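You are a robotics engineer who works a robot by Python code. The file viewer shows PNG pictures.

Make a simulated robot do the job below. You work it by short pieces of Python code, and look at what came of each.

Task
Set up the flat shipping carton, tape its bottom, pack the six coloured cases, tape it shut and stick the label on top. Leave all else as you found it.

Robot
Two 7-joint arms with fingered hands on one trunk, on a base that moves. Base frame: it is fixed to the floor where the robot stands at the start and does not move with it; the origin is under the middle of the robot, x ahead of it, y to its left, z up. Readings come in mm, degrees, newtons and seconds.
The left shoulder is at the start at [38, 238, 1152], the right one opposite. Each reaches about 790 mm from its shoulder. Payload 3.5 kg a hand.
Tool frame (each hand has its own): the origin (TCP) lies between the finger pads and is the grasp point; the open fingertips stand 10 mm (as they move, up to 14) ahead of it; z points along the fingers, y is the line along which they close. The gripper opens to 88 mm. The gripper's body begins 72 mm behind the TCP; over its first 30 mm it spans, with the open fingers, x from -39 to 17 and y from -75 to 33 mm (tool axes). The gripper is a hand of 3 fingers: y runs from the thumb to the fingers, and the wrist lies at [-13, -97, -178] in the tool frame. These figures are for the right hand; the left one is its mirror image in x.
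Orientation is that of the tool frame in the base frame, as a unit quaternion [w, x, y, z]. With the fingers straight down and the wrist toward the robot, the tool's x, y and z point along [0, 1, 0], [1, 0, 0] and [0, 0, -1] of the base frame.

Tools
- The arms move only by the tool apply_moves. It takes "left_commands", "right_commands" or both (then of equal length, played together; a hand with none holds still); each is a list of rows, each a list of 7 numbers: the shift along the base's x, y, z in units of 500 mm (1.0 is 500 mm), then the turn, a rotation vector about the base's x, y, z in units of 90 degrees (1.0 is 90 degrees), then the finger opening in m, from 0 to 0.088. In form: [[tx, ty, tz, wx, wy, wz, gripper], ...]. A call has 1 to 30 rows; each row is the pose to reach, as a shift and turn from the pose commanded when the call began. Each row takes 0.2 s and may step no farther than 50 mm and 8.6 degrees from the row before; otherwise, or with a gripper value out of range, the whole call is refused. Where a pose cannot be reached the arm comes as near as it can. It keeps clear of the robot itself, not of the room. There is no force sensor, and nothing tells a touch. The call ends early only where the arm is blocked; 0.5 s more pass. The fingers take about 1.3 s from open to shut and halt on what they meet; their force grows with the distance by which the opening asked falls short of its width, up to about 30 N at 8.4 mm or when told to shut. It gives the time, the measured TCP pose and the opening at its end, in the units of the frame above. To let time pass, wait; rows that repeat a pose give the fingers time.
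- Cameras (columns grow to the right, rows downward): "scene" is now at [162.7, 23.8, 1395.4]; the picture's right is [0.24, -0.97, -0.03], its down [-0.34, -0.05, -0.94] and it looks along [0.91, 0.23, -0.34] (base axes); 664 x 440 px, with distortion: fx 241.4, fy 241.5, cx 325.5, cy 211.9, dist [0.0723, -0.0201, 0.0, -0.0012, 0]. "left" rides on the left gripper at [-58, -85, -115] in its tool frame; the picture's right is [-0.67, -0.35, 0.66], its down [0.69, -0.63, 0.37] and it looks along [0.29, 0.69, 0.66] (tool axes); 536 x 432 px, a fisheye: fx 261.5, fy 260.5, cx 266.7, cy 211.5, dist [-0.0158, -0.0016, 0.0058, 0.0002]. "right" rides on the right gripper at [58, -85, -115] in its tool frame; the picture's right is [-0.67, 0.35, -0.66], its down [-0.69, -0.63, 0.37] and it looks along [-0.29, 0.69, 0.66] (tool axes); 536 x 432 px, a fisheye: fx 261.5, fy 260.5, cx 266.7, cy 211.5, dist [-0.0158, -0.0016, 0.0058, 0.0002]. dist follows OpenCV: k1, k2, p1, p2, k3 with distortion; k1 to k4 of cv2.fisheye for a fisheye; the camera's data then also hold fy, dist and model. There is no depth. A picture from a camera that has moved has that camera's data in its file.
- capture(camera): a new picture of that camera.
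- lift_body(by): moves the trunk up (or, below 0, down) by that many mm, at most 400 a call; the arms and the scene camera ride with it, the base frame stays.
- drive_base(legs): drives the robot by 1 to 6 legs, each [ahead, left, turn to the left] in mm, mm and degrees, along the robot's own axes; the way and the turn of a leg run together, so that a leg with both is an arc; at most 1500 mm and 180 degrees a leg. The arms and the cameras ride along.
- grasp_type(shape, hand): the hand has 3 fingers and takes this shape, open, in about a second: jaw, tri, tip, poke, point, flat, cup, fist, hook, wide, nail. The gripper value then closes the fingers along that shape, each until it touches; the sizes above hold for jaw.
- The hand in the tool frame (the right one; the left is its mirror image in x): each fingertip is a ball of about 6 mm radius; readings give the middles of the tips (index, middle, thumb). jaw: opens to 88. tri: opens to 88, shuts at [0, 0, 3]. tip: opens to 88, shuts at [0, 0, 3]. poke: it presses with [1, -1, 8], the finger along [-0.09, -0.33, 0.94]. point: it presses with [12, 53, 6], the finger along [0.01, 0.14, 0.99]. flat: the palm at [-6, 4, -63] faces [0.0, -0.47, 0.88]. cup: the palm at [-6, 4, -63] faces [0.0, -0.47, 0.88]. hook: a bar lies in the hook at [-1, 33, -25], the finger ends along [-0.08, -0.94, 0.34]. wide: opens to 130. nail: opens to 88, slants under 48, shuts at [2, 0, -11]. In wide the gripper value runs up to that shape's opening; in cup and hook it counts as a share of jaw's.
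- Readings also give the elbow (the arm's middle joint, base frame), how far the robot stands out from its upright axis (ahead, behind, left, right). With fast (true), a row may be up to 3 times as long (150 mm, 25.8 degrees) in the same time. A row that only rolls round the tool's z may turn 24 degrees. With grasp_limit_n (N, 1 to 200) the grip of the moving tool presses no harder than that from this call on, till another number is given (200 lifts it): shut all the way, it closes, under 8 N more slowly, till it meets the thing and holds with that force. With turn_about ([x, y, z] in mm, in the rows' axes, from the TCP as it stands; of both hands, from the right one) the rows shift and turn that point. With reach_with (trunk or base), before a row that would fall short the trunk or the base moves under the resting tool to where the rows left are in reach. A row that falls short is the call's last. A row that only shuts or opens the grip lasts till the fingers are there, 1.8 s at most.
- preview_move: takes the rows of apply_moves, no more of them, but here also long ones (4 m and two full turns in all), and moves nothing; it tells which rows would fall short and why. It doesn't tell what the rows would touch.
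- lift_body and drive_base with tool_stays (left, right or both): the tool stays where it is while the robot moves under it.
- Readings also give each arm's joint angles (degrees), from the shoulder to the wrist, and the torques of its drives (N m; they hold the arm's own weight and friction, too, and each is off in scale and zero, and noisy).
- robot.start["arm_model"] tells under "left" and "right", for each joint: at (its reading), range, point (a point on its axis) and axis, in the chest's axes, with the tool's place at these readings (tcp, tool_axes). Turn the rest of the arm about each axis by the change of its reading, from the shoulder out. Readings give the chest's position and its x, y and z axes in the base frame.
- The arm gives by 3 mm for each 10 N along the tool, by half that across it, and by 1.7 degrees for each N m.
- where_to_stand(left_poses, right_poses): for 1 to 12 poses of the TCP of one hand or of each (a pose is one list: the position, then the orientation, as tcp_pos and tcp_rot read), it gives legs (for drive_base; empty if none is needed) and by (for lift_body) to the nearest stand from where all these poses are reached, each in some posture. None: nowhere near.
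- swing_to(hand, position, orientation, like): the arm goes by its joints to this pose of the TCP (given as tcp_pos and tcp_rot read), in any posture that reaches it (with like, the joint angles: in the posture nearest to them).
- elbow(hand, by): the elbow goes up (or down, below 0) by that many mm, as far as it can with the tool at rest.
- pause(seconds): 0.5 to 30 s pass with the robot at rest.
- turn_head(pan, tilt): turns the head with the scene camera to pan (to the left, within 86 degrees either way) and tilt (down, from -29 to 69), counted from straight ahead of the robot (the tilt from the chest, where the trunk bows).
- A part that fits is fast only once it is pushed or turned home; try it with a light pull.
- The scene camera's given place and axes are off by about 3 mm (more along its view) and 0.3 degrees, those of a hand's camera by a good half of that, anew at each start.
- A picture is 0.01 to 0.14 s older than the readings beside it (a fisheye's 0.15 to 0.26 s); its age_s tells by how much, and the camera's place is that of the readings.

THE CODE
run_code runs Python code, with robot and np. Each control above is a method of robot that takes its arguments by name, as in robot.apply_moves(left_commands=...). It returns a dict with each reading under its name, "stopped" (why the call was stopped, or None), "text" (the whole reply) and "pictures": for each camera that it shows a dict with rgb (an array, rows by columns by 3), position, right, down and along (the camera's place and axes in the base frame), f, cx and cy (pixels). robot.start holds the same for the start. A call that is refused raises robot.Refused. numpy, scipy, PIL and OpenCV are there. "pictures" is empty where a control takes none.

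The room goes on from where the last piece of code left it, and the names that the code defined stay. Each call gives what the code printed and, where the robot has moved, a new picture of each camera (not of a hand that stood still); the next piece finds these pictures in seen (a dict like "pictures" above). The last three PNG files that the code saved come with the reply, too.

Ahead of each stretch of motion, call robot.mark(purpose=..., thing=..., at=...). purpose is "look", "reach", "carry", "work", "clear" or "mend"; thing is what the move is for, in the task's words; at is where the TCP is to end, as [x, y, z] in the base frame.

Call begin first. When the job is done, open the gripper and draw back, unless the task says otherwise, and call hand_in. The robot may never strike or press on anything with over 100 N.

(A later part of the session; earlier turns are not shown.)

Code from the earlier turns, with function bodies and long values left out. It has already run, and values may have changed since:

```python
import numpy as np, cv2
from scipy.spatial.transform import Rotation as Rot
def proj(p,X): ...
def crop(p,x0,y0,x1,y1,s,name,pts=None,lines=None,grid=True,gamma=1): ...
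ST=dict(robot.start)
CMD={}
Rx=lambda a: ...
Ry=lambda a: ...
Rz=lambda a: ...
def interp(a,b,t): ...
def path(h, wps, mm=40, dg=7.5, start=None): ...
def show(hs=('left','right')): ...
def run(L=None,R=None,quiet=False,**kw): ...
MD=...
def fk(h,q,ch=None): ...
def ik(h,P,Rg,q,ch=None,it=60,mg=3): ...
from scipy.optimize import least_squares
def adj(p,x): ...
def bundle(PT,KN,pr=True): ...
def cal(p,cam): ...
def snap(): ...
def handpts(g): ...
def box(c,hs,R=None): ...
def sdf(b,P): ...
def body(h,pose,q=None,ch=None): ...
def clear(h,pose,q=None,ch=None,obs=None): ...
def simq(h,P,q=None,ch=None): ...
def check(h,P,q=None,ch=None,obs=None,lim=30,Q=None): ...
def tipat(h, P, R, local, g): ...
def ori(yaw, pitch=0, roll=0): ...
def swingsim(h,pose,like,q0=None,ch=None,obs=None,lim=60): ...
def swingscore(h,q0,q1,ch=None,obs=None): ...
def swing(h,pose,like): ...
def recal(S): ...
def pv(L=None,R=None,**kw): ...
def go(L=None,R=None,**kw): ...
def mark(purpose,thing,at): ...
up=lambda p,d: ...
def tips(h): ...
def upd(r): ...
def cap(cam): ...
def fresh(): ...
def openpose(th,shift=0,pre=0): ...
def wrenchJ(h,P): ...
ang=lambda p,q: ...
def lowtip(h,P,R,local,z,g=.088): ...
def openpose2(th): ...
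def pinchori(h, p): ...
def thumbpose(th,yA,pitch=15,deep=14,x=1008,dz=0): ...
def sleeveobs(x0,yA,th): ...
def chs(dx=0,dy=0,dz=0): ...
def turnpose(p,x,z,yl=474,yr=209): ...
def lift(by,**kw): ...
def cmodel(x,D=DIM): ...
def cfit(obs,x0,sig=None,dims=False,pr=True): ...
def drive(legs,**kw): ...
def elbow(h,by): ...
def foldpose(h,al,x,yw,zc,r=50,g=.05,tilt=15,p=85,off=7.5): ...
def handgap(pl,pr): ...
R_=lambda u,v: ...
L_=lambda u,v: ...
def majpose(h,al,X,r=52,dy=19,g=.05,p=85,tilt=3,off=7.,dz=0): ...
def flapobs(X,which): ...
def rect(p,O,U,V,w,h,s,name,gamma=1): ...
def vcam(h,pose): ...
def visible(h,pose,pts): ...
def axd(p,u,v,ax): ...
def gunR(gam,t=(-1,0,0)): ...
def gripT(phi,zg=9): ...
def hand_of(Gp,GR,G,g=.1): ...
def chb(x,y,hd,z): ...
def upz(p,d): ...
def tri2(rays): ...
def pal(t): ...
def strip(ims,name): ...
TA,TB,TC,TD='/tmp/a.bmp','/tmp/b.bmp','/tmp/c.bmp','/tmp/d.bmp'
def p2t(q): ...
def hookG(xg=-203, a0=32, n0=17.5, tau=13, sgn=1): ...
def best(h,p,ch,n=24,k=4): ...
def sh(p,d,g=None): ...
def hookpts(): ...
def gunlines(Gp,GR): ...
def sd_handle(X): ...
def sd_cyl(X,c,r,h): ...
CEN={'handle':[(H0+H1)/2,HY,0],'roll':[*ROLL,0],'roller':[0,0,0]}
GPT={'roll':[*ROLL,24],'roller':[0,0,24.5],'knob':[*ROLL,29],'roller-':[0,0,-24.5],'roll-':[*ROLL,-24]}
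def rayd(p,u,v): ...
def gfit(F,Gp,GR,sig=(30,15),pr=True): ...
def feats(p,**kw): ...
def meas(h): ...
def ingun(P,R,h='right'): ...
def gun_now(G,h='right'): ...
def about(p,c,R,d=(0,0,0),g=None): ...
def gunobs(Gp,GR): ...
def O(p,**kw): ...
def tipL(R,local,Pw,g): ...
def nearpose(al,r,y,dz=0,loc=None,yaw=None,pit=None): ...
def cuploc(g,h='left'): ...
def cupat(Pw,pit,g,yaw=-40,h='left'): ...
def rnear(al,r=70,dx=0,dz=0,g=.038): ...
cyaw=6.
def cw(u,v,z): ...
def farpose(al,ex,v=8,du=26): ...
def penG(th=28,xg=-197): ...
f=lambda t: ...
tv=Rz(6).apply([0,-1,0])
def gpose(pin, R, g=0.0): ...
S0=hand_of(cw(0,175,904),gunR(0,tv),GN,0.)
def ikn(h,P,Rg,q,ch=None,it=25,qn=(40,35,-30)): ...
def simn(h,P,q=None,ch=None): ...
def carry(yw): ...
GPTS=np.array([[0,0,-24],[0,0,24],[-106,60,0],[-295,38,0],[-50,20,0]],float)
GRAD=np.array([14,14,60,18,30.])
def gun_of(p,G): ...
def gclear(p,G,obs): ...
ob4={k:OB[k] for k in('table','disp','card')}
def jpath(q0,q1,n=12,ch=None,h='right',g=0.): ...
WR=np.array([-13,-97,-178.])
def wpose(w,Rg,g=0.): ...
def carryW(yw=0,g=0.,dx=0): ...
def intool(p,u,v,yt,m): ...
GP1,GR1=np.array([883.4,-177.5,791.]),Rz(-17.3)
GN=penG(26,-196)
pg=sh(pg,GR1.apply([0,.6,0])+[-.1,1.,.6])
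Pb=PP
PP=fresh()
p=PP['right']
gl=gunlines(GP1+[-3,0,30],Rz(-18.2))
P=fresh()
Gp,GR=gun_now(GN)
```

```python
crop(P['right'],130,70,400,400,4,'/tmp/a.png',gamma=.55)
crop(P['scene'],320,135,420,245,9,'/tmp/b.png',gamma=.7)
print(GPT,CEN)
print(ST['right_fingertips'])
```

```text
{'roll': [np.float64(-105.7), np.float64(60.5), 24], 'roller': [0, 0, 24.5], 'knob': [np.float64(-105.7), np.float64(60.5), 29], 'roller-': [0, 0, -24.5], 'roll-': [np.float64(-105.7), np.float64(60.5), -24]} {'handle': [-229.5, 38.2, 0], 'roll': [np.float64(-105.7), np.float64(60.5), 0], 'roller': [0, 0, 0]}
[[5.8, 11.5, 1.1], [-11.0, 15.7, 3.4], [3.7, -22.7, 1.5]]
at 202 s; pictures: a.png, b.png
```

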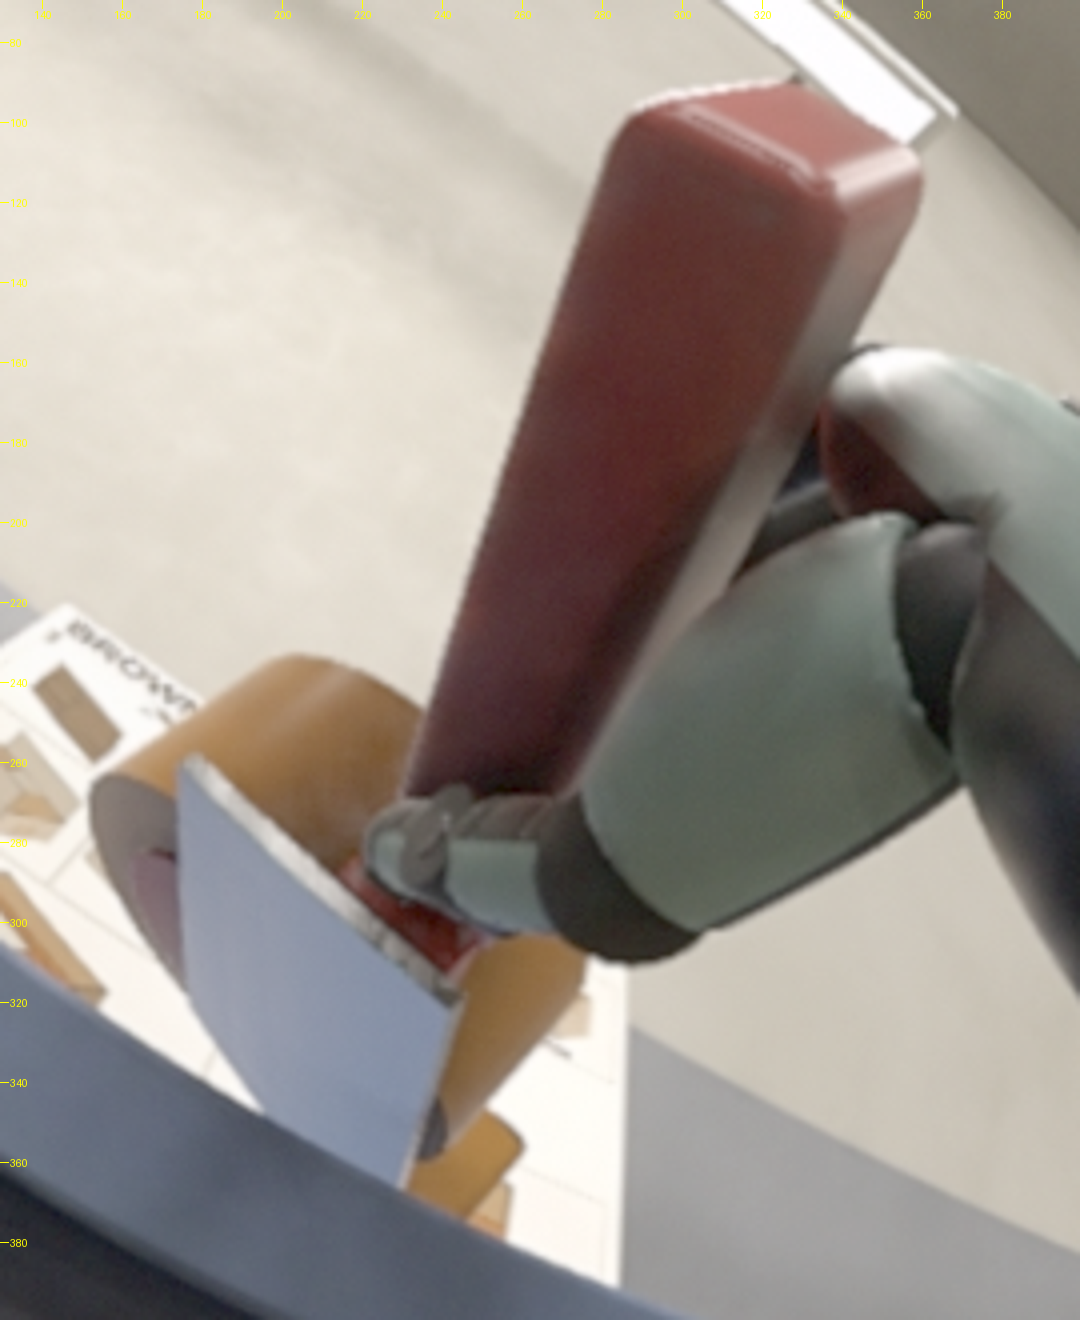

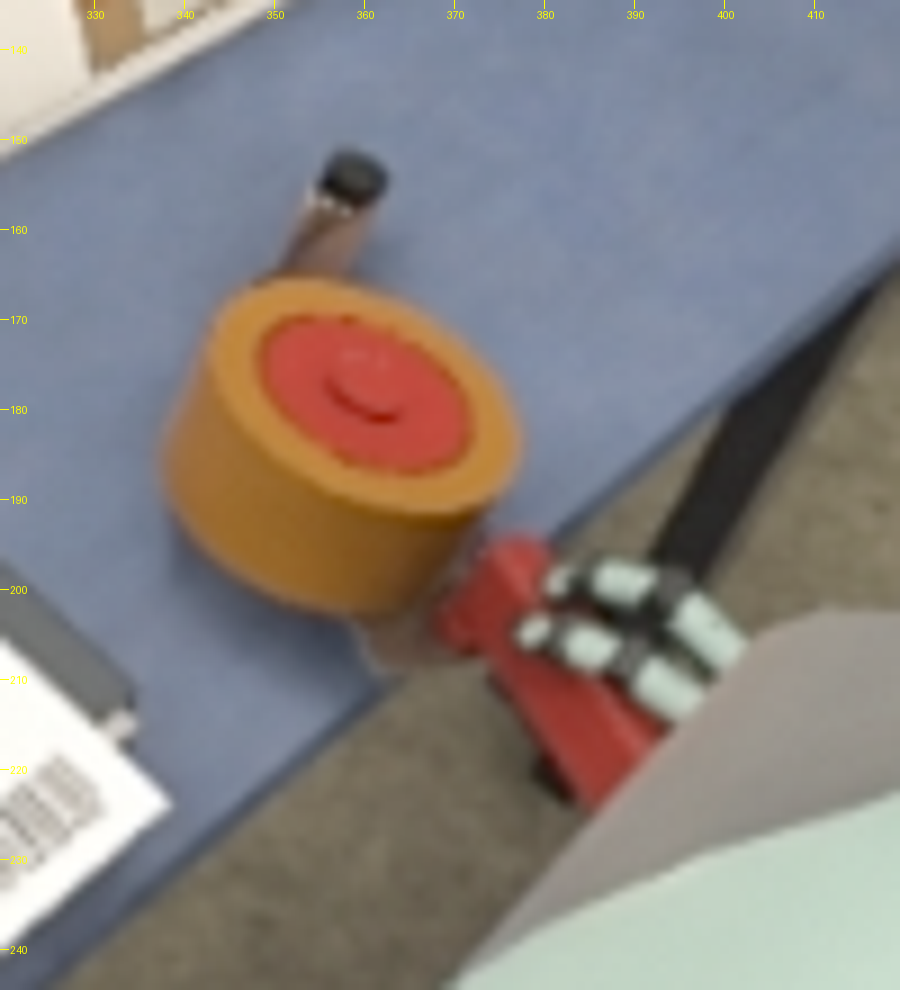

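```python
F=feats(P['right'],handle=[(282,108),(257,180),(232,262),(360,113),(343,156),(302,93.5),(328,90),(348,101)],roll=[(205,233.5),(180,245.5),(160,260),(275,312),(258,336),(242,354)],rim_m=[(152,272),(158,290),(170,312)],roller=[(260,356),(250,368.5)])
F+=feats(P['scene'],at_roller=[(358.5,154)],at_roll=[(360,178.5)],rim=[(342.5,174),(354,165.6),(377.3,184),(366,191.6),(370,171.5),(349,185.5)],rim_m=[(338,187),(347,198),(360,203)],handle=[(376,210),(385,224),(378,194.5)])
Pg,Rg=gfit(F,Gp,GR)
crop(P['right'],130,70,400,400,3,'/tmp/a.png',gamma=.55,lines=gunlines(Pg,Rg))
crop(P['scene'],320,135,420,245,8,'/tmp/b.png',gamma=.7,lines=gunlines(Pg,Rg))
print('tips in gun',Rg.inv().apply(tips('right')-Pg).round(1))
G=ingun(Pg,Rg); print(G[0],G[1].as_matrix().round(2))
for nm,q in dict(nose_low=[0,0,-28],nose2=[0,-12,-28],roll_lo=[-105,6,-28],plate=[-181,27,-28]).items(): print(nm,(Rg.apply(q)+Pg).round(1))
```

```text
roller [ 876.5 -185.   792.8] euler zyx [-19.    4.1  17.8]
[('rhandle', -0.1), ('rhandle', -0.6), ('rhandle', -2.5), ('rhandle', 0.3), ('rhandle', 1.1), ('rhandle', -0.2), ('rhandle', 0.9), ('rhandle', 1.0), ('rroll', -0.2), ('rroll', -0.7), ('rroll', -1.6), ('rroll', -0.1), ('rroll', -0.8), ('rroll', -0.3), ('rrim-', -2.3), ('rrim-', -2.3), ('rrim-', -0.8), ('rroller', 4.2), ('rroller', 1.7), ('s@roller', 3.5), ('s@roll', 3.3), ('srim', 3.1), ('srim', -0.1), ('srim', -2.9), ('srim', -0.6), ('srim', -0.6), ('srim', 3.3), ('srim-', 0.5), ('srim-', -1.8), ('srim-', -0.4), ('shandle', 0.2), ('shandle', 2.4), ('shandle', -1.3)]
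tips in gun [[-199.2   53.2   10.4]
 [-189.7   41.5   19.2]
 [-195.7   41.3  -21.6]]
[-196.8   44.4    1.3] [[-0.5 -0.1  0.9]
 [ 0.8  0.3  0.5]
 [-0.3  0.9 -0.1]]
nose_low [ 877.5 -176.3  766.2]
nose2 [ 873.5 -187.   762.6]
roll_lo [ 780.4 -136.9  775.6]
plate [715.7 -93.5 787.4]
at 202 s; pictures: a.png, b.png
```

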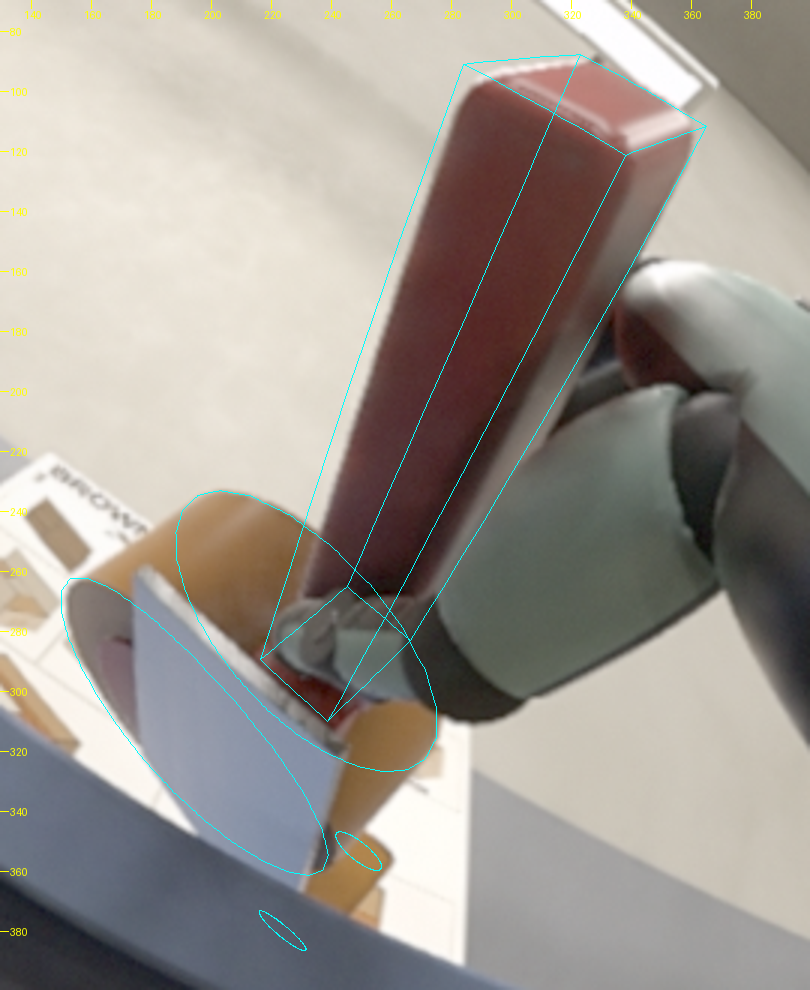

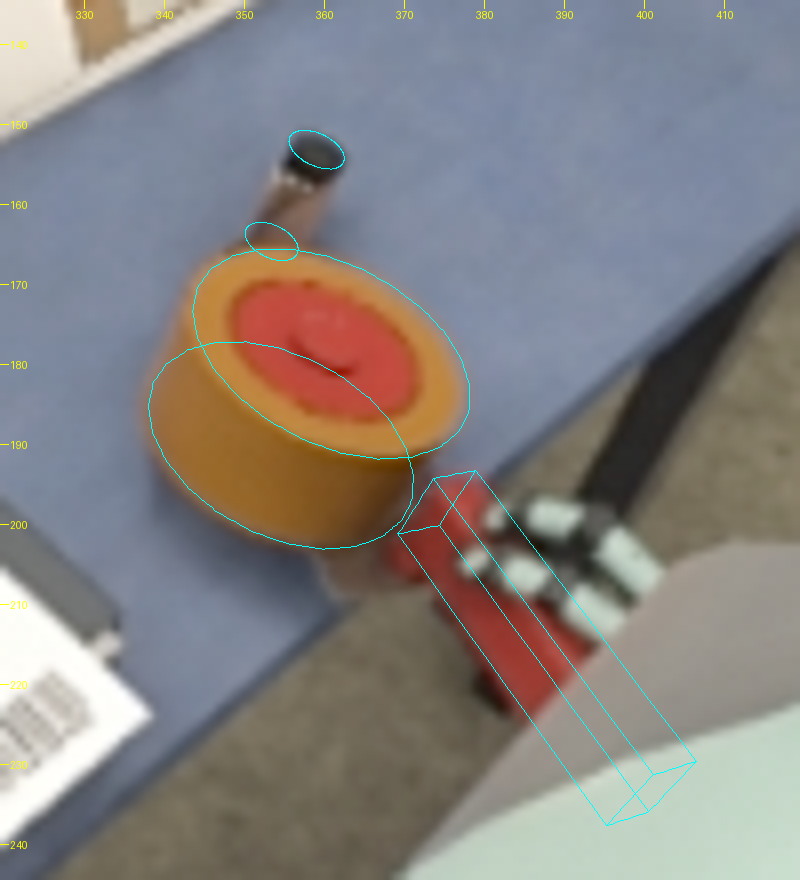

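```python
G1=ingun(Pg,Rg); Pg1,Rg1=Pg.copy(),Rg
tp=np.array(ST['right_fingertips']); zt=tp[1]-tp[2]; zt/=np.linalg.norm(zt)
gx=G1[1].inv().apply([1,0,0]); print('gun x in tool',gx.round(3),'gun z in tool',G1[1].inv().apply([0,0,1]).round(3),'pinch line',zt.round(3))
print('cmd',CMD['right'][0],CMD['right'][2])
def gunp(nose,yaw,pit,rol,G=None,g=0.):
    G=G or G1; R=Rz(yaw)*Ry(pit)*Rx(rol)
    lo=min(R.apply([0,0,z])[2]-12*np.sqrt(max(0,1-R.apply([0,0,1])[2]**2)) for z in(-28,24))
    return hand_of([nose[0],nose[1],nose[2]-lo],R,G,g)
q0=np.array(ST['right_joint angles'])
for yw in(-19,-5,10,-35):
    W=[gunp((876,-185,760.5),-19+(yw+19)*min(1,pit/50),pit,17.8*max(0,1-(pit-4)/25)) for pit in(10,20,30,40,50,60,70)]
    Pp=path('right',W); Q,E=simn('right',Pp); print(yw,len(Pp),E.max().round(3)); print(Q[::2].round()); 
    print([ (p[0]+p[1].apply(WR)).round().tolist() for p in W][-1])
```

```text
gun x in tool [-0.5 -0.1  0.9] gun z in tool [-0.3  1.  -0.1] pinch line [-0.4  0.9  0. ]
cmd [704.7 -81.2 821.6] 0.0
-19 14 0.051
[[-31.  30.  -6.  69. -19. 111. -18.]
 [-39.  39.  -8.  85.  -5.  91. -14.]
 [-48.  51.  -7. 100.  10.  72. -11.]
 [-55.  63.  -3. 110.  26.  59.  -8.]
 [-61.  73.   5. 117.  41.  48.  -3.]
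 [-64.  75.  18. 120.  43.  31.  17.]
 [-64.  79.  27. 119.  31.  18.  49.]]
[676.0, -198.0, 1078.0]
-5 14 0.076
[[-31.  31.  -6.  68. -20. 113. -18.]
 [-38.  42.  -8.  80.  -9.  97. -12.]
 [-46.  56.  -8.  92.   3.  82.  -8.]
 [-53.  72.  -7. 100.  16.  74.  -4.]
 [-61.  88.  -3. 104.  28.  72.   1.]
 [-64.  80.  18. 106.  12.  51.  36.]
 [-64.  83.  26. 107.  -0.  41.  64.]]
[686.0, -246.0, 1078.0]
10 14 0.0
[[-30.  32.  -6.  66. -21. 115. -18.]
 [-36.  44.  -8.  75. -13. 103. -11.]
 [-42.  60. -10.  83.  -5.  93.  -5.]
 [-46.  77. -13.  87.   3.  90.   0.]
 [-45.  95. -21.  88.  11.  92.   3.]
 [-35. 108. -33.  91.  17.  89.  11.]
 [-27. 115. -37.  94.  20.  79.  26.]]
[708.0, -293.0, 1078.0]
-35 14 0.0
[[-31.  29.  -6.  71. -17. 109. -19.]
 [-40.  35.  -7.  89.  -2.  85. -16.]
 [-48.  43.  -6. 106.  16.  62. -16.]
 [-52.  47.  -0. 120.  35.  41. -16.]
 [-52.  44.  10. 129.  58.  16. -17.]
 [-41.  27.  26. 133.  71. -26.  -4.]
 [-34.  34.  31. 131.  72. -43.  18.]]
[681.0, -143.0, 1078.0]
at 202 s; pictures: none, as the robot has not moved
```

```python
def gunc(nose,yaw,pit,rol,G=None,g=0.): return hand_of(nose,Rz(yaw)*Ry(pit)*Rx(rol),G or G1,g)
def carry2(y1,y2,y3):
    W=[gunp((876,-185,760.5),-19+(y1+19)*min(1,pit/50),pit,17.8*max(0,1-(pit-4)/28)) for pit in(10,20,32,44,55)]
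    W2=[gunc((882,-150,860),y1,65,0),gunc((900,-50,960),y2,78,0),gunc((945,110,1040),y3,88,0),hand_of(cw(0,20,1050),gunR(0,tv),G1,0.)]
    W3=[hand_of(cw(0,175,1030),gunR(0,tv),G1,0.),hand_of(cw(0,175,904),gunR(0,tv),G1,0.)]
    return W,W2,W3
for y in((-35,-25,-10),(-28,-20,-8),(-45,-35,-15)):
    W,W2,W3=carry2(*y); Pp=path('right',W+W2+W3); Q,E=simn('right',Pp); print(y,len(Pp),E.max().round(3),E.argmax(),np.abs(np.diff(Q,axis=0)).max(0).round()); print(Q[::4].round(),Q[-1].round())
    print({k:min(gclear(p,G1,ob4)[k] for p in Pp[:-4]) for k in ob4})
    print(pv(R=Pp)[:600])
```

```text
(-35, -25, -10) 37 1.415 36 [14. 24. 13. 10. 14. 25. 16.]
[[-31.  29.  -6.  71. -17. 109. -19.]
 [-48.  43.  -5. 108.  18.  60. -16.]
 [-49.  38.  17. 131.  68.  -1. -15.]
 [-31.  39.  38. 142.  69. -59.  41.]
 [-13.  75.  41. 139.  98. -75.  73.]
 [ -4. 129.  23. 124. 124. -33.  59.]
 [-39. 145.  63. 105. 132. -36.  58.]
 [-56. 145.  84.  89. 127. -44.  62.]
 [-53. 145.  86.  94. 102. -41.  95.]
 [-64. 145.  84. 104.  70. -41. 120.]] [-64. 145.  84. 104.  70. -41. 120.]
{'table': -6, 'disp': 51, 'card': 85, 'carton': 65}
right hand would fall short: row 21, 22, 23, 24, 25, 26, 27, 28, 29, 30 (row 21: joint 2 at its end (1 is at the shoulder); short by 23.0 mm and 1.0 degrees; another posture of the arm reaches the last pose; with reach_with the robot looks for a place from which the rows are in reach)
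right fingertips at the last pose, as now bent (base frame): [[1011.0, 561.0, 1103.0], [1022.0, 550.0, 1093.0], [982.0, 546.0, 1098.0]]
(-28, -20, -8) 36 1.415 35 [13. 18. 16. 10. 15. 19. 12.]
[[-35.  31.  -5.  77. -13. 100. -16.]
 [-53.  51.  -1. 113.  23.  52. -10.]
 [-56.  58.  19. 128.  62.   9.   3.]
 [-37.  55.  43. 141.  83. -50.  40.]
 [-11.  85.  38. 135. 105. -66.  68.]
 [-16. 133.  37. 117. 138. -35.  49.]
 [-48. 145.  73. 100. 129. -40.  60.]
 [-55. 145.  84.  90. 121. -42.  70.]
 [-56. 145.  86.  97.  94. -40. 102.]] [-64. 145.  84. 104.  70. -41. 120.]
{'table': -6, 'disp': 54, 'card': 84, 'carton': 65}
right hand would fall short: row 21, 22, 23, 24, 25, 26, 27, 28, 29, 30 (row 21: joint 2 at its end (1 is at the shoulder); short by 22.0 mm and 1.0 degrees; another posture of the arm reaches the last pose; with reach_with the robot looks for a place from which the rows are in reach)
right fingertips at the last pose, as now bent (base frame): [[1011.0, 561.0, 1103.0], [1022.0, 550.0, 1093.0], [982.0, 546.0, 1098.0]]
(-45, -35, -15) 37 0.212 13 [22. 16. 22. 11. 14. 27. 16.]
[[-32.  28.  -6.  72. -16. 107. -19.]
 [-47.  37.  -5. 111.  21.  54. -19.]
 [-37.   7.  24. 136.  58. -28. -10.]
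 [-20.  29.  33. 142.  57. -76.  54.]
 [ -3.  74.  34. 142.  91. -88.  92.]
 [ 57.  88. -20. 130. 107. -80.  94.]
 [ 81.  60. -38. 114. 106. -90.  96.]
 [ 90.  33. -42.  89. 101. -89.  83.]
 [ 99.   9. -45.  69.  87. -85.  85.]
 [ 82.   7. -50.  76.  71. -77.  84.]] [ 82.   7. -50.  76.  71. -77.  84.]
{'table': -6, 'disp': 46, 'card': 86, 'carton': 65}
right hand would fall short: row 11, 12, 13, 14, 15, 16, 17, 18, 19, 20, 21, 22, 23, 24, 25, 26, 27, 28, 29, 30 (row 11: joint 1, 4 at its end (1 is at the shoulder); short by 33.0 mm and 3.0 degrees; another posture of the arm reaches the last pose; with reach_with the robot looks for a place from which the rows are in reach)
right fingertips at the last pose, as now bent (base frame): [[1011.0, 561.0, 1103.0], [1022.0, 550.0, 1093.0], [982.0, 546.0, 1098.0]]
at 202 s; pictures: scene
```

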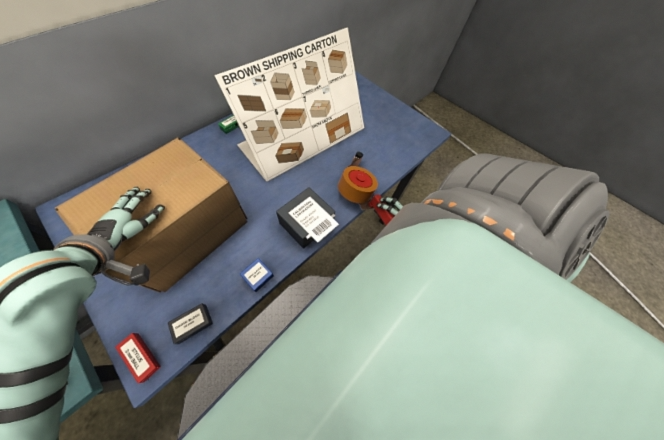

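```python
W=carryW(-10,0.,-45)[1:]
Pp=path('right',W); Q,E=simn('right',Pp)
for p,q in list(zip(Pp,Q))[::2]:
    a,b=gun_of(p,GN); print(a.round(),b.as_euler('ZYX',degrees=True).round(),q.round(),(p[0]+p[1].apply(WR)).round())
print(robot.start['arm_model']['right']['range'], ST['right_elbow'] if 'right_elbow' in ST else [k for k in ST])
```

```text
[ 898. -184.  838.] [-18.   2.   0.] [-31.  31.  -5.  72. -15. 108. -16.] [ 545. -126.  753.]
[ 931. -201.  871.] [-19.   6.   0.] [-35.  39.  -5.  87.   2.  89. -12.] [ 575. -135.  811.]
[ 968. -209.  893.] [-19.  12.   0.] [-37.  47.  -3. 101.  20.  71. -10.] [ 609. -138.  872.]
[1007. -210.  904.] [-20.  21.   0.] [-38.  55.   1. 112.  42.  52. -10.] [ 649. -136.  937.]
[1031. -193.  903.] [-19.  31.  -0.] [-37.  58.   9. 121.  68.  29. -16.] [ 683. -127. 1001.]
[1038. -158.  893.] [-17.  43.  -0.] [-36.  72.  12. 127. 116.  25. -44.] [ 715. -112. 1061.]
[1039. -123.  889.] [-15.  55.  -0.] [-44.  97.  19. 128. 139.  31. -42.] [ 755. -100. 1120.]
[1042.  -50.  906.] [-12.  65.  -1.] [-32. 111.  19. 130. 162.  29. -60.] [ 801.  -53. 1183.]
[1041.   22.  929.] [-8. 75. -1.] [-21. 145.   8. 123. 160.  17.  -3.] [ 852.   -4. 1242.]
[1038.   95.  951.] [-4. 81. -1.] [-22. 145.  16. 117. 162.   5.  13.] [ 886.   54. 1283.]
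[1034.  170.  970.] [-3. 84. -2.] [-22. 145.  21. 115. 161.   2.  27.] [ 899.  122. 1308.]
[1030.  245.  990.] [-2. 86. -3.] [-23. 145.  29. 110. 143.  -4.  54.] [ 912.  191. 1333.]
[1025.  319. 1009.] [-0. 89. -5.] [-52. 145.  77.  99. 106. -47.  98.] [ 925.  260. 1357.]
[[-66.0, 170.0], [-23.0, 147.0], [-147.0, 147.0], [2.0, 144.0], [-164.0, 164.0], [-164.0, 164.0], [-172.0, 172.0]] [410.7, -36.1, 972.6]
at 202 s; pictures: none, as the robot has not moved
```

```python
def posq(q,g=0.):
    p,R,_,_=fk('right',np.array(q,float)); return [p,Rot.from_matrix(R),g]
W=[gunp((876,-185,760.5),-19+(-35+19)*min(1,pit/50),pit,17.8*max(0,1-(pit-4)/28)) for pit in(10,20,32,44,55)]
Q,E=simn('right',path('right',W)); qa=Q[-1]; print(qa.round())
for z in(1000,):
  hb=hand_of(cw(50,20,z),gunR(0,tv),G1,0.)
  best('right',hb,None,n=40,k=8)
  qb,e=ik('right',hb[0],hb[1],np.array([85,50,-38,105,104,-85,90.])); print(qb.round(),e)
  for t in np.linspace(0,1,11):
    p=posq(qa+(qb-qa)*t); a,b=gun_of(p,G1); print(round(t,1),a.round(),'x',b.apply([1,0,0]).round(2),'y',b.apply([0,1,0]).round(2),gclear(p,G1,ob4))
```

```text
[-42.  28.  26. 133.  70. -24.  -3.]
     [118.  40. -98.  79. 126. -39.  54.] m 38 elb [ 832.   51. 1369.]
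     [ 103.   39.  -74.   79. -100.   56. -145.] m 27 elb [ 853.   37. 1307.]
     [ 116.   41.  -94.   79.  -78.   41. -145.] m 27 elb [ 836.   47. 1361.]
     [  88.   30.  -46.   79. -128.   80. -155.] m 17 elb [ 866.   55. 1226.]
     [  77.  -12.   14.   78.   62. -127.   61.] m 11 elb [ 825.  222. 1128.]
     [ 143.   25. -143.   78. -142.  -27.  -14.] m 4 elb [ 777.  145. 1449.]
     [ 76.  -7.   8.  78. 161. 124. 158.] m 3 elb [ 834.  202. 1127.]
     [ 132.   35. -121.   79.  161.  -26.   27.] m 3 elb [ 806.   88. 1420.]
[ 87.  29. -44.  79.  96. -81.  71.] 5.228201804650055e-05
0.0 [ 876. -185.  786.] x [ 0.5 -0.3 -0.8] y [0.6 0.8 0. ] {'table': -1, 'disp': 67, 'card': 85, 'carton': 244}
0.1 [944. -91. 759.] x [ 0.5 -0.1 -0.9] y [0.5 0.8 0.2] {'table': -26, 'disp': 5, 'card': 23, 'carton': 162}
0.2 [1002.   11.  756.] x [ 0.5  0.1 -0.9] y [0.4 0.9 0.3] {'table': -27, 'disp': 30, 'card': -12, 'carton': 83}
0.3 [1042.  113.  771.] x [ 0.4  0.3 -0.9] y [0.3 0.9 0.4] {'table': -10, 'disp': 74, 'card': 18, 'carton': 6}
0.4 [1063.  203.  796.] x [ 0.3  0.4 -0.8] y [0.1 0.9 0.5] {'table': 16, 'disp': 122, 'card': 95, 'carton': -68}
0.5 [1069.  277.  826.] x [ 0.2  0.5 -0.9] y [0.  0.9 0.5] {'table': 47, 'disp': 177, 'card': 163, 'carton': -96}
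0.6 [1066.  330.  855.] x [ 0.1  0.5 -0.9] y [-0.1  0.9  0.5] {'table': 77, 'disp': 228, 'card': 221, 'carton': -91}
0.7 [1061.  362.  884.] x [ 0.   0.4 -0.9] y [-0.1  0.9  0.4] {'table': 107, 'disp': 253, 'card': 266, 'carton': -87}
0.8 [1059.  375.  915.] x [-0.   0.3 -1. ] y [-0.2  0.9  0.3] {'table': 139, 'disp': 269, 'card': 293, 'carton': -55}
0.9 [1064.  372.  952.] x [-0.   0.1 -1. ] y [-0.2  1.   0.1] {'table': 177, 'disp': 281, 'card': 298, 'carton': -17}
1.0 [1073.  359. 1000.] x [ 0.  0. -1.] y [-0.1  1.  -0. ] {'table': 225, 'disp': 299, 'card': 290, 'carton': 29}
at 202 s; pictures: none, as the robot has not moved
```

```python
import time
rngR=MD['right']['rng']
obL=dict(ob4); obL['lhand']=box(cw(-45,50,985),(80,75,30),Rz(cyaw))
def pen(q,G,first=False):
    p=posq(q); P_,R_=gun_of(p,G); Xg=R_.apply(GPTS)+P_; o=[]
    for n,b in obL.items():
        d=(sdf(b,Xg)-GRAD).min(); m=dict(table=-2,disp=30,card=35,carton=30,lhand=25)[n]; o.append(max(0,m-d)*1.)
    M=R_.as_matrix(); o.append(max(0,M[2,0]+0.8)*100); o.append(max(0,M[2,1]-0.08)*100); o.append(max(0,-M[2,1]-0.45)*100)
    o+=list(np.maximum(0,7-np.minimum(q-rngR[:,0],rngR[:,1]-q))*3)
    return o
def optpath(qa,qb,N=10,G=None,lift=0):
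    G=G or G1; x0=np.array([qa+(qb-qa)*t for t in np.linspace(0,1,N+2)[1:-1]]); 
    for i,t in enumerate(np.linspace(0,1,N+2)[1:-1]):
        p=posq(x0[i]); x0[i],_=ik('right',p[0]+[0,0,lift*np.sin(np.pi*t)],p[1],x0[i])
    def f(x):
        Q=np.vstack([qa,x.reshape(N,7),qb]); Qm=(Q[1:]+Q[:-1])/2
        return np.r_[(np.diff(Q,axis=0)*[1,1,1,1,.7,.7,.5]).ravel()*.5,np.diff(Q,2,axis=0).ravel()*.7,np.concatenate([pen(q,G) for q in Q[1:-1]]),np.concatenate([pen(q,G) for q in Qm])]
    s=least_squares(f,x0.ravel(),max_nfev=25); return np.vstack([qa,s.x.reshape(N,7),qb]),s.cost
t0=time.time(); QQ,c=optpath(qa,qb,8,lift=200); print(time.time()-t0,c)
for q in QQ:
    p=posq(q); a,b=gun_of(p,G1); print(q.round(),a.round(),'x',b.apply([1,0,0]).round(2),'y',b.apply([0,1,0]).round(2),gclear(p,G1,obL))
```

```text
29.599398374557495 523.3130341391037
[-42.  28.  26. 133.  70. -24.  -3.] [ 876. -185.  786.] x [ 0.5 -0.3 -0.8] y [0.6 0.8 0. ] {'table': -1, 'disp': 67, 'card': 85, 'carton': 244, 'lhand': 347}
[-28.  36.  21. 136.  76. -36.   5.] [967. -70. 835.] x [ 0.6 -0.1 -0.8] y [0.3 0.9 0.1] {'table': 46, 'disp': 36, 'card': 41, 'carton': 132, 'lhand': 237}
[-13.  42.  17. 137.  81. -46.  13.] [1014.   24.  886.] x [ 0.6  0.  -0.8] y [0.1 1.  0.1] {'table': 97, 'disp': 93, 'card': 36, 'carton': 52, 'lhand': 158}
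[  2.  46.  12. 135.  84. -54.  21.] [1052.   84.  932.] x [ 0.6  0.1 -0.8] y [-0.1  1.   0.1] {'table': 143, 'disp': 146, 'card': 36, 'carton': 29, 'lhand': 110}
[ 19.  47.   5. 128.  85. -60.  28.] [1096.  120.  969.] x [ 0.6  0.1 -0.8] y [-0.1  1.   0.1] {'table': 180, 'disp': 201, 'card': 50, 'carton': 48, 'lhand': 89}
[ 36.  47.  -2. 119.  85. -65.  34.] [1141.  152. 1012.] x [ 0.6  0.1 -0.8] y [-0.1  1.   0.1] {'table': 223, 'disp': 267, 'card': 80, 'carton': 59, 'lhand': 85}
[ 52.  45. -10. 109.  84. -69.  41.] [1174.  190. 1057.] x [ 0.5  0.1 -0.8] y [-0.1  1.   0.1] {'table': 269, 'disp': 325, 'card': 119, 'carton': 79, 'lhand': 102}
[ 67.  42. -19.  98.  85. -73.  49.] [1185.  239. 1089.] x [ 0.5  0.1 -0.9] y [-0.1  1.   0.1] {'table': 303, 'disp': 363, 'card': 173, 'carton': 112, 'lhand': 125}
[ 80.  38. -30.  88.  88. -77.  59.] [1160.  300. 1082.] x [ 0.3  0.1 -0.9] y [-0.1  1.   0.1] {'table': 299, 'disp': 363, 'card': 232, 'carton': 105, 'lhand': 82}
[ 87.  29. -44.  79.  96. -81.  71.] [1073.  359. 1000.] x [ 0.  0. -1.] y [-0.1  1.  -0. ] {'table': 225, 'disp': 299, 'card': 290, 'carton': 29, 'lhand': -23}
at 202 s; pictures: none, as the robot has not moved
```

```python
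Wp=W
mid=[posq(q) for q in QQ[1:-2]]
mid=[upz(p,d) for p,d in zip(mid,[10,20,25,25,20,10,0])]
hov=hand_of(cw(40,60,1065),gunR(0,tv),G1,0.)
end=[hov,hand_of(cw(0,180,1020),gunR(0,tv),G1,0.),hand_of(cw(0,175,904),gunR(0,tv),G1,0.)]
Pp=path('right',Wp+mid+end); print(len(Pp))
Q,E=simn('right',Pp); print(E.max(),Q[::4].round(),Q[-1].round())
print(pv(R=Pp))
Pp2=path('right',Wp+mid+end[:1]); print(pv(R=Pp2))
print({k:min(gclear(p,G1,obL)[k] for p in Pp) for k in obL})
```

```text
38
2.03931764654671e-05 [[-31.  29.  -6.  71. -17. 109. -19.]
 [-48.  43.  -5. 108.  18.  60. -16.]
 [-49.  38.  17. 131.  68.  -1. -15.]
 [-29.  39.  22. 137.  73. -34.   9.]
 [ -7.  57.  13. 138.  78. -40.  26.]
 [ 32.  67. -10. 124.  83. -44.  37.]
 [ 66.  56. -28. 104.  86. -56.  47.]
 [ 88.  38. -42.  87.  94. -77.  69.]
 [ 97.  17. -45.  71.  93. -85.  81.]
 [ 88.   8. -50.  74.  77. -78.  86.]] [ 83.   7. -51.  76.  72. -76.  85.]
every row is in reach
right fingertips at the last pose, as now bent (base frame): [[1011.0, 561.0, 1103.0], [1022.0, 550.0, 1093.0], [982.0, 546.0, 1098.0]]
every row is in reach
right fingertips at the last pose, as now bent (base frame): [[1063.0, 451.0, 1264.0], [1074.0, 440.0, 1254.0], [1034.0, 435.0, 1259.0]]
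{'table': -6, 'disp': 34, 'card': 45, 'carton': 28, 'lhand': 13}
at 202 s; pictures: scene
```

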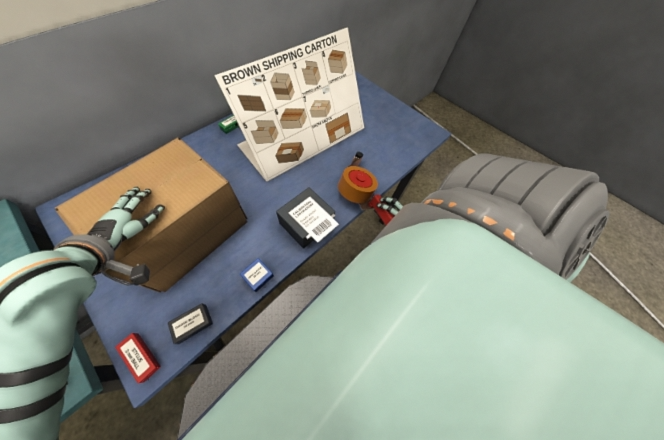

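```python
mark('carry','tape gun',hov[0])
r=go(R=path('right',Wp,mm=35,dg=6))
print(ST['right_fingertips'])
P=fresh(); Gp,GR=gun_now(G1)
crop(P['right'],100,40,420,420,3,'/tmp/a.png',gamma=.6,lines=gunlines(Gp,GR))
crop(P['scene'],280,60,480,260,5,'/tmp/b.png',gamma=.7,lines=gunlines(Gp,GR))
```

```text
right pos [809.  -85.5 948. ] err [-0.8 -1.  -0.3] [ 0.4  0.4 -0.1] w 20.8 q [-46.7  37.8  22.1 133.1  51.6 -13.8  15.2] elbow [ 338.9  -79.6 1065.9]
base [516.6, 332.4, 0.1] chest [510.6, 333.4, 1211.3] t 205.0
[[5.0, 10.8, 2.3], [-11.1, 17.4, 3.0], [-1.1, -21.6, 2.5]]
at 205 s; pictures: scene, right, left, a.png, b.png
```

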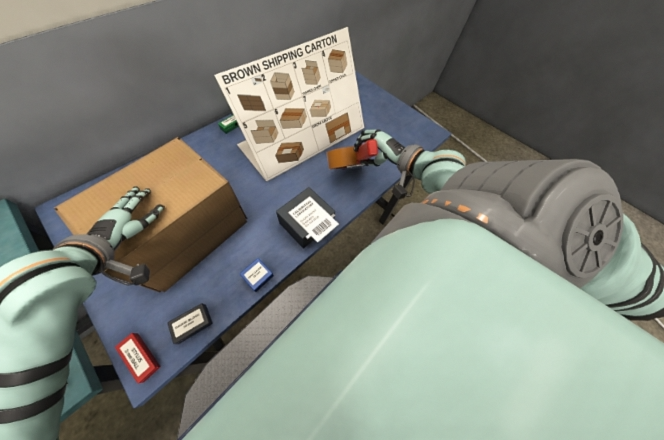

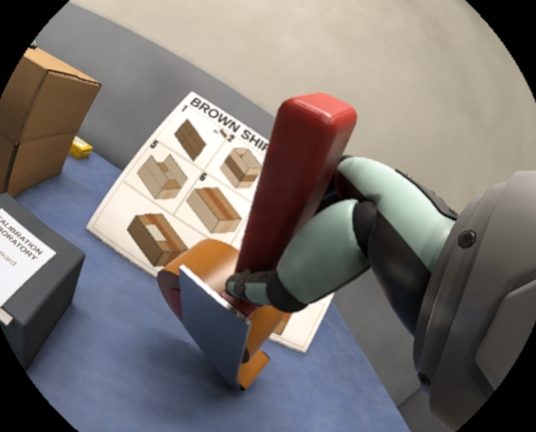

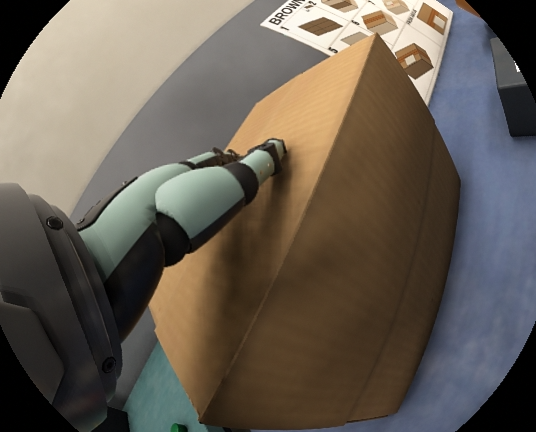

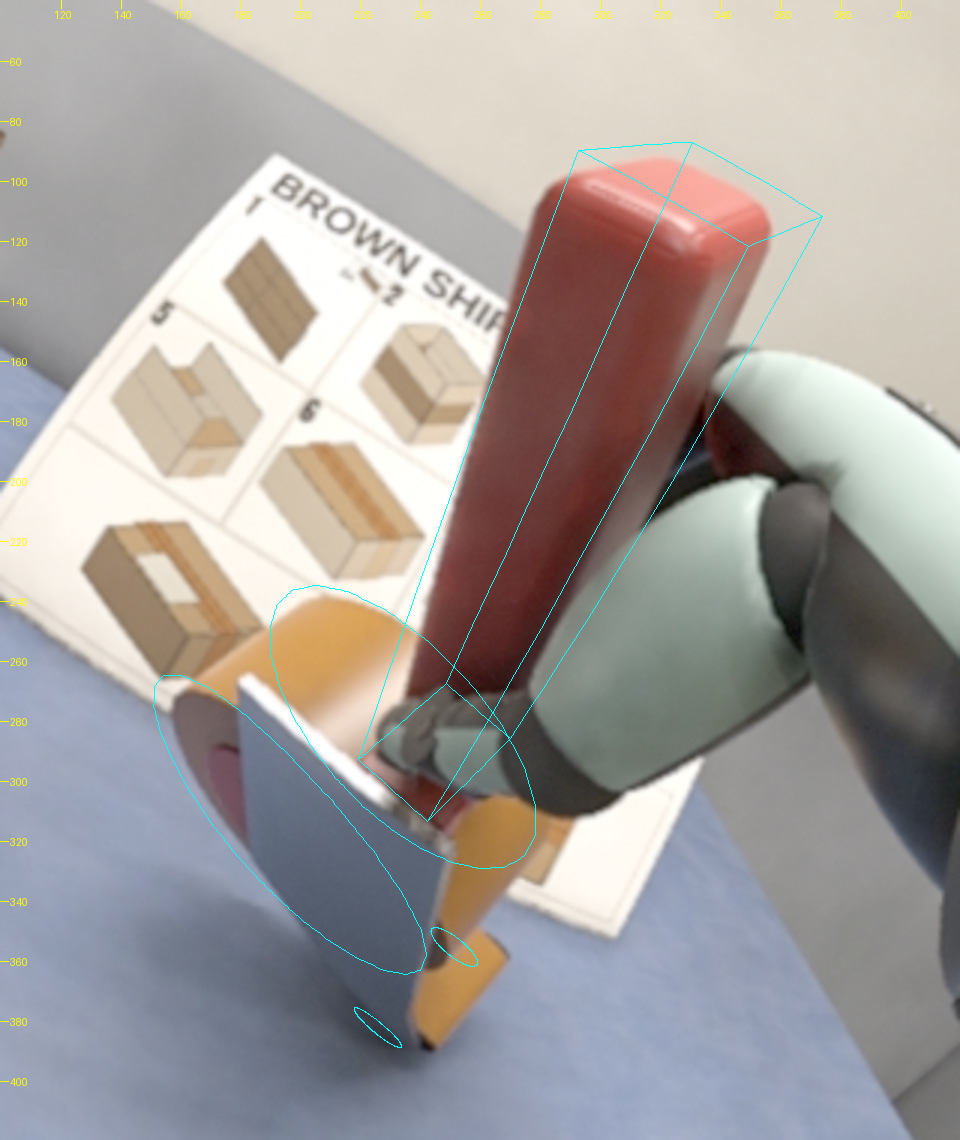

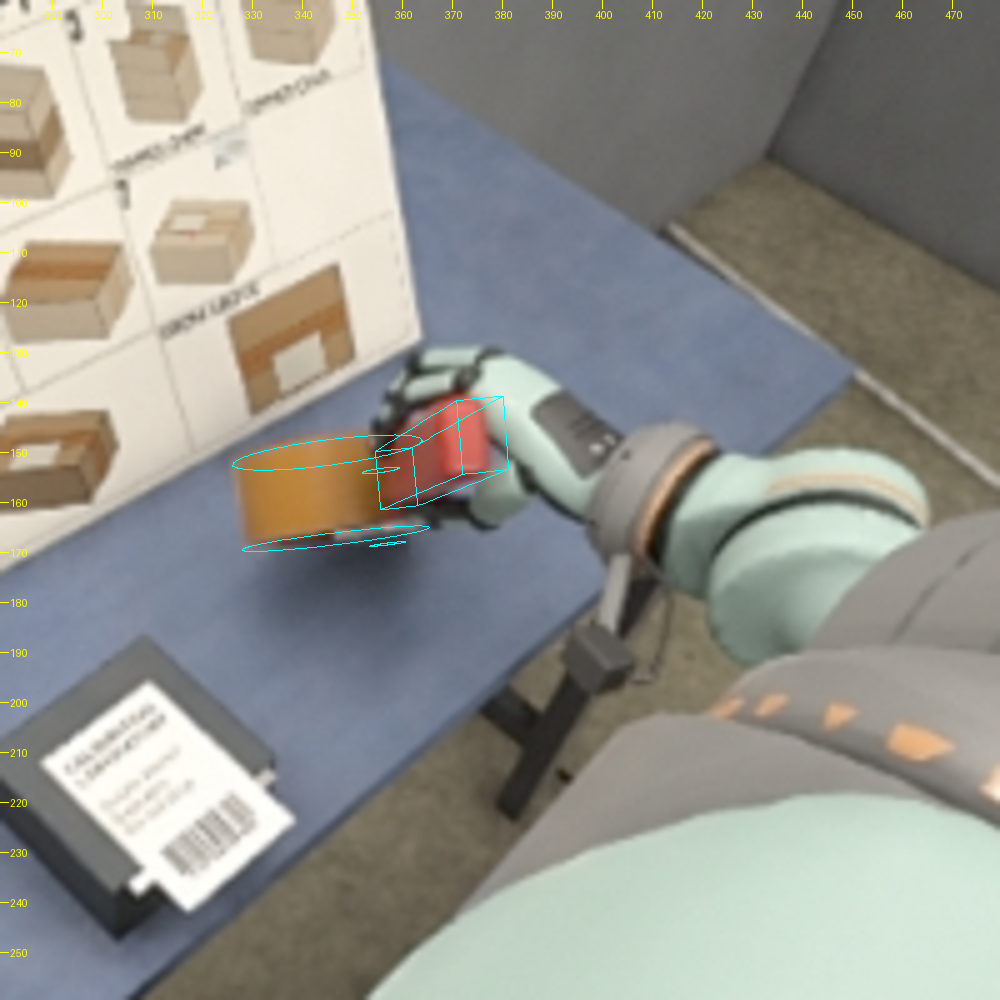

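```python
print(pv(R=path('right',mid+end)))
m0=sh(CMD['right'],[10,10,35]); 
r=go(R=path('right',[interp(upz(CMD['right'],25),mid[0],.3),mid[0],mid[1]],mm=35,dg=6))
print(ST['right_fingertips'])
P=fresh(); Gp,GR=gun_now(G1)
crop(P['right'],100,40,420,420,3,'/tmp/a.png',gamma=.6,lines=gunlines(Gp,GR))
crop(P['scene'],180,20,420,220,5,'/tmp/b.png',gamma=.7,lines=gunlines(Gp,GR))
```

```text
every row is in reach
right fingertips at the last pose, as now bent (base frame): [[1011.0, 560.0, 1101.0], [1023.0, 550.0, 1093.0], [983.0, 542.0, 1096.0]]
right pos [ 901.8   66.8 1066.4] err [ 0.4  1.9 -1.3] [0.1 0.1 0.1] w 20.9 q [-19.2  62.9  14.8 139.5  67.5 -26.4  28.6] elbow [ 492.5 -177.7 1085.2]
base [516.7, 332.4, 0.1] chest [510.0, 331.4, 1210.4] t 208.0
[[3.5, 11.5, 1.9], [-9.2, 17.8, 2.8], [-1.1, -21.6, 2.5]]
at 208 s; pictures: scene, right, left, a.png, b.png
```

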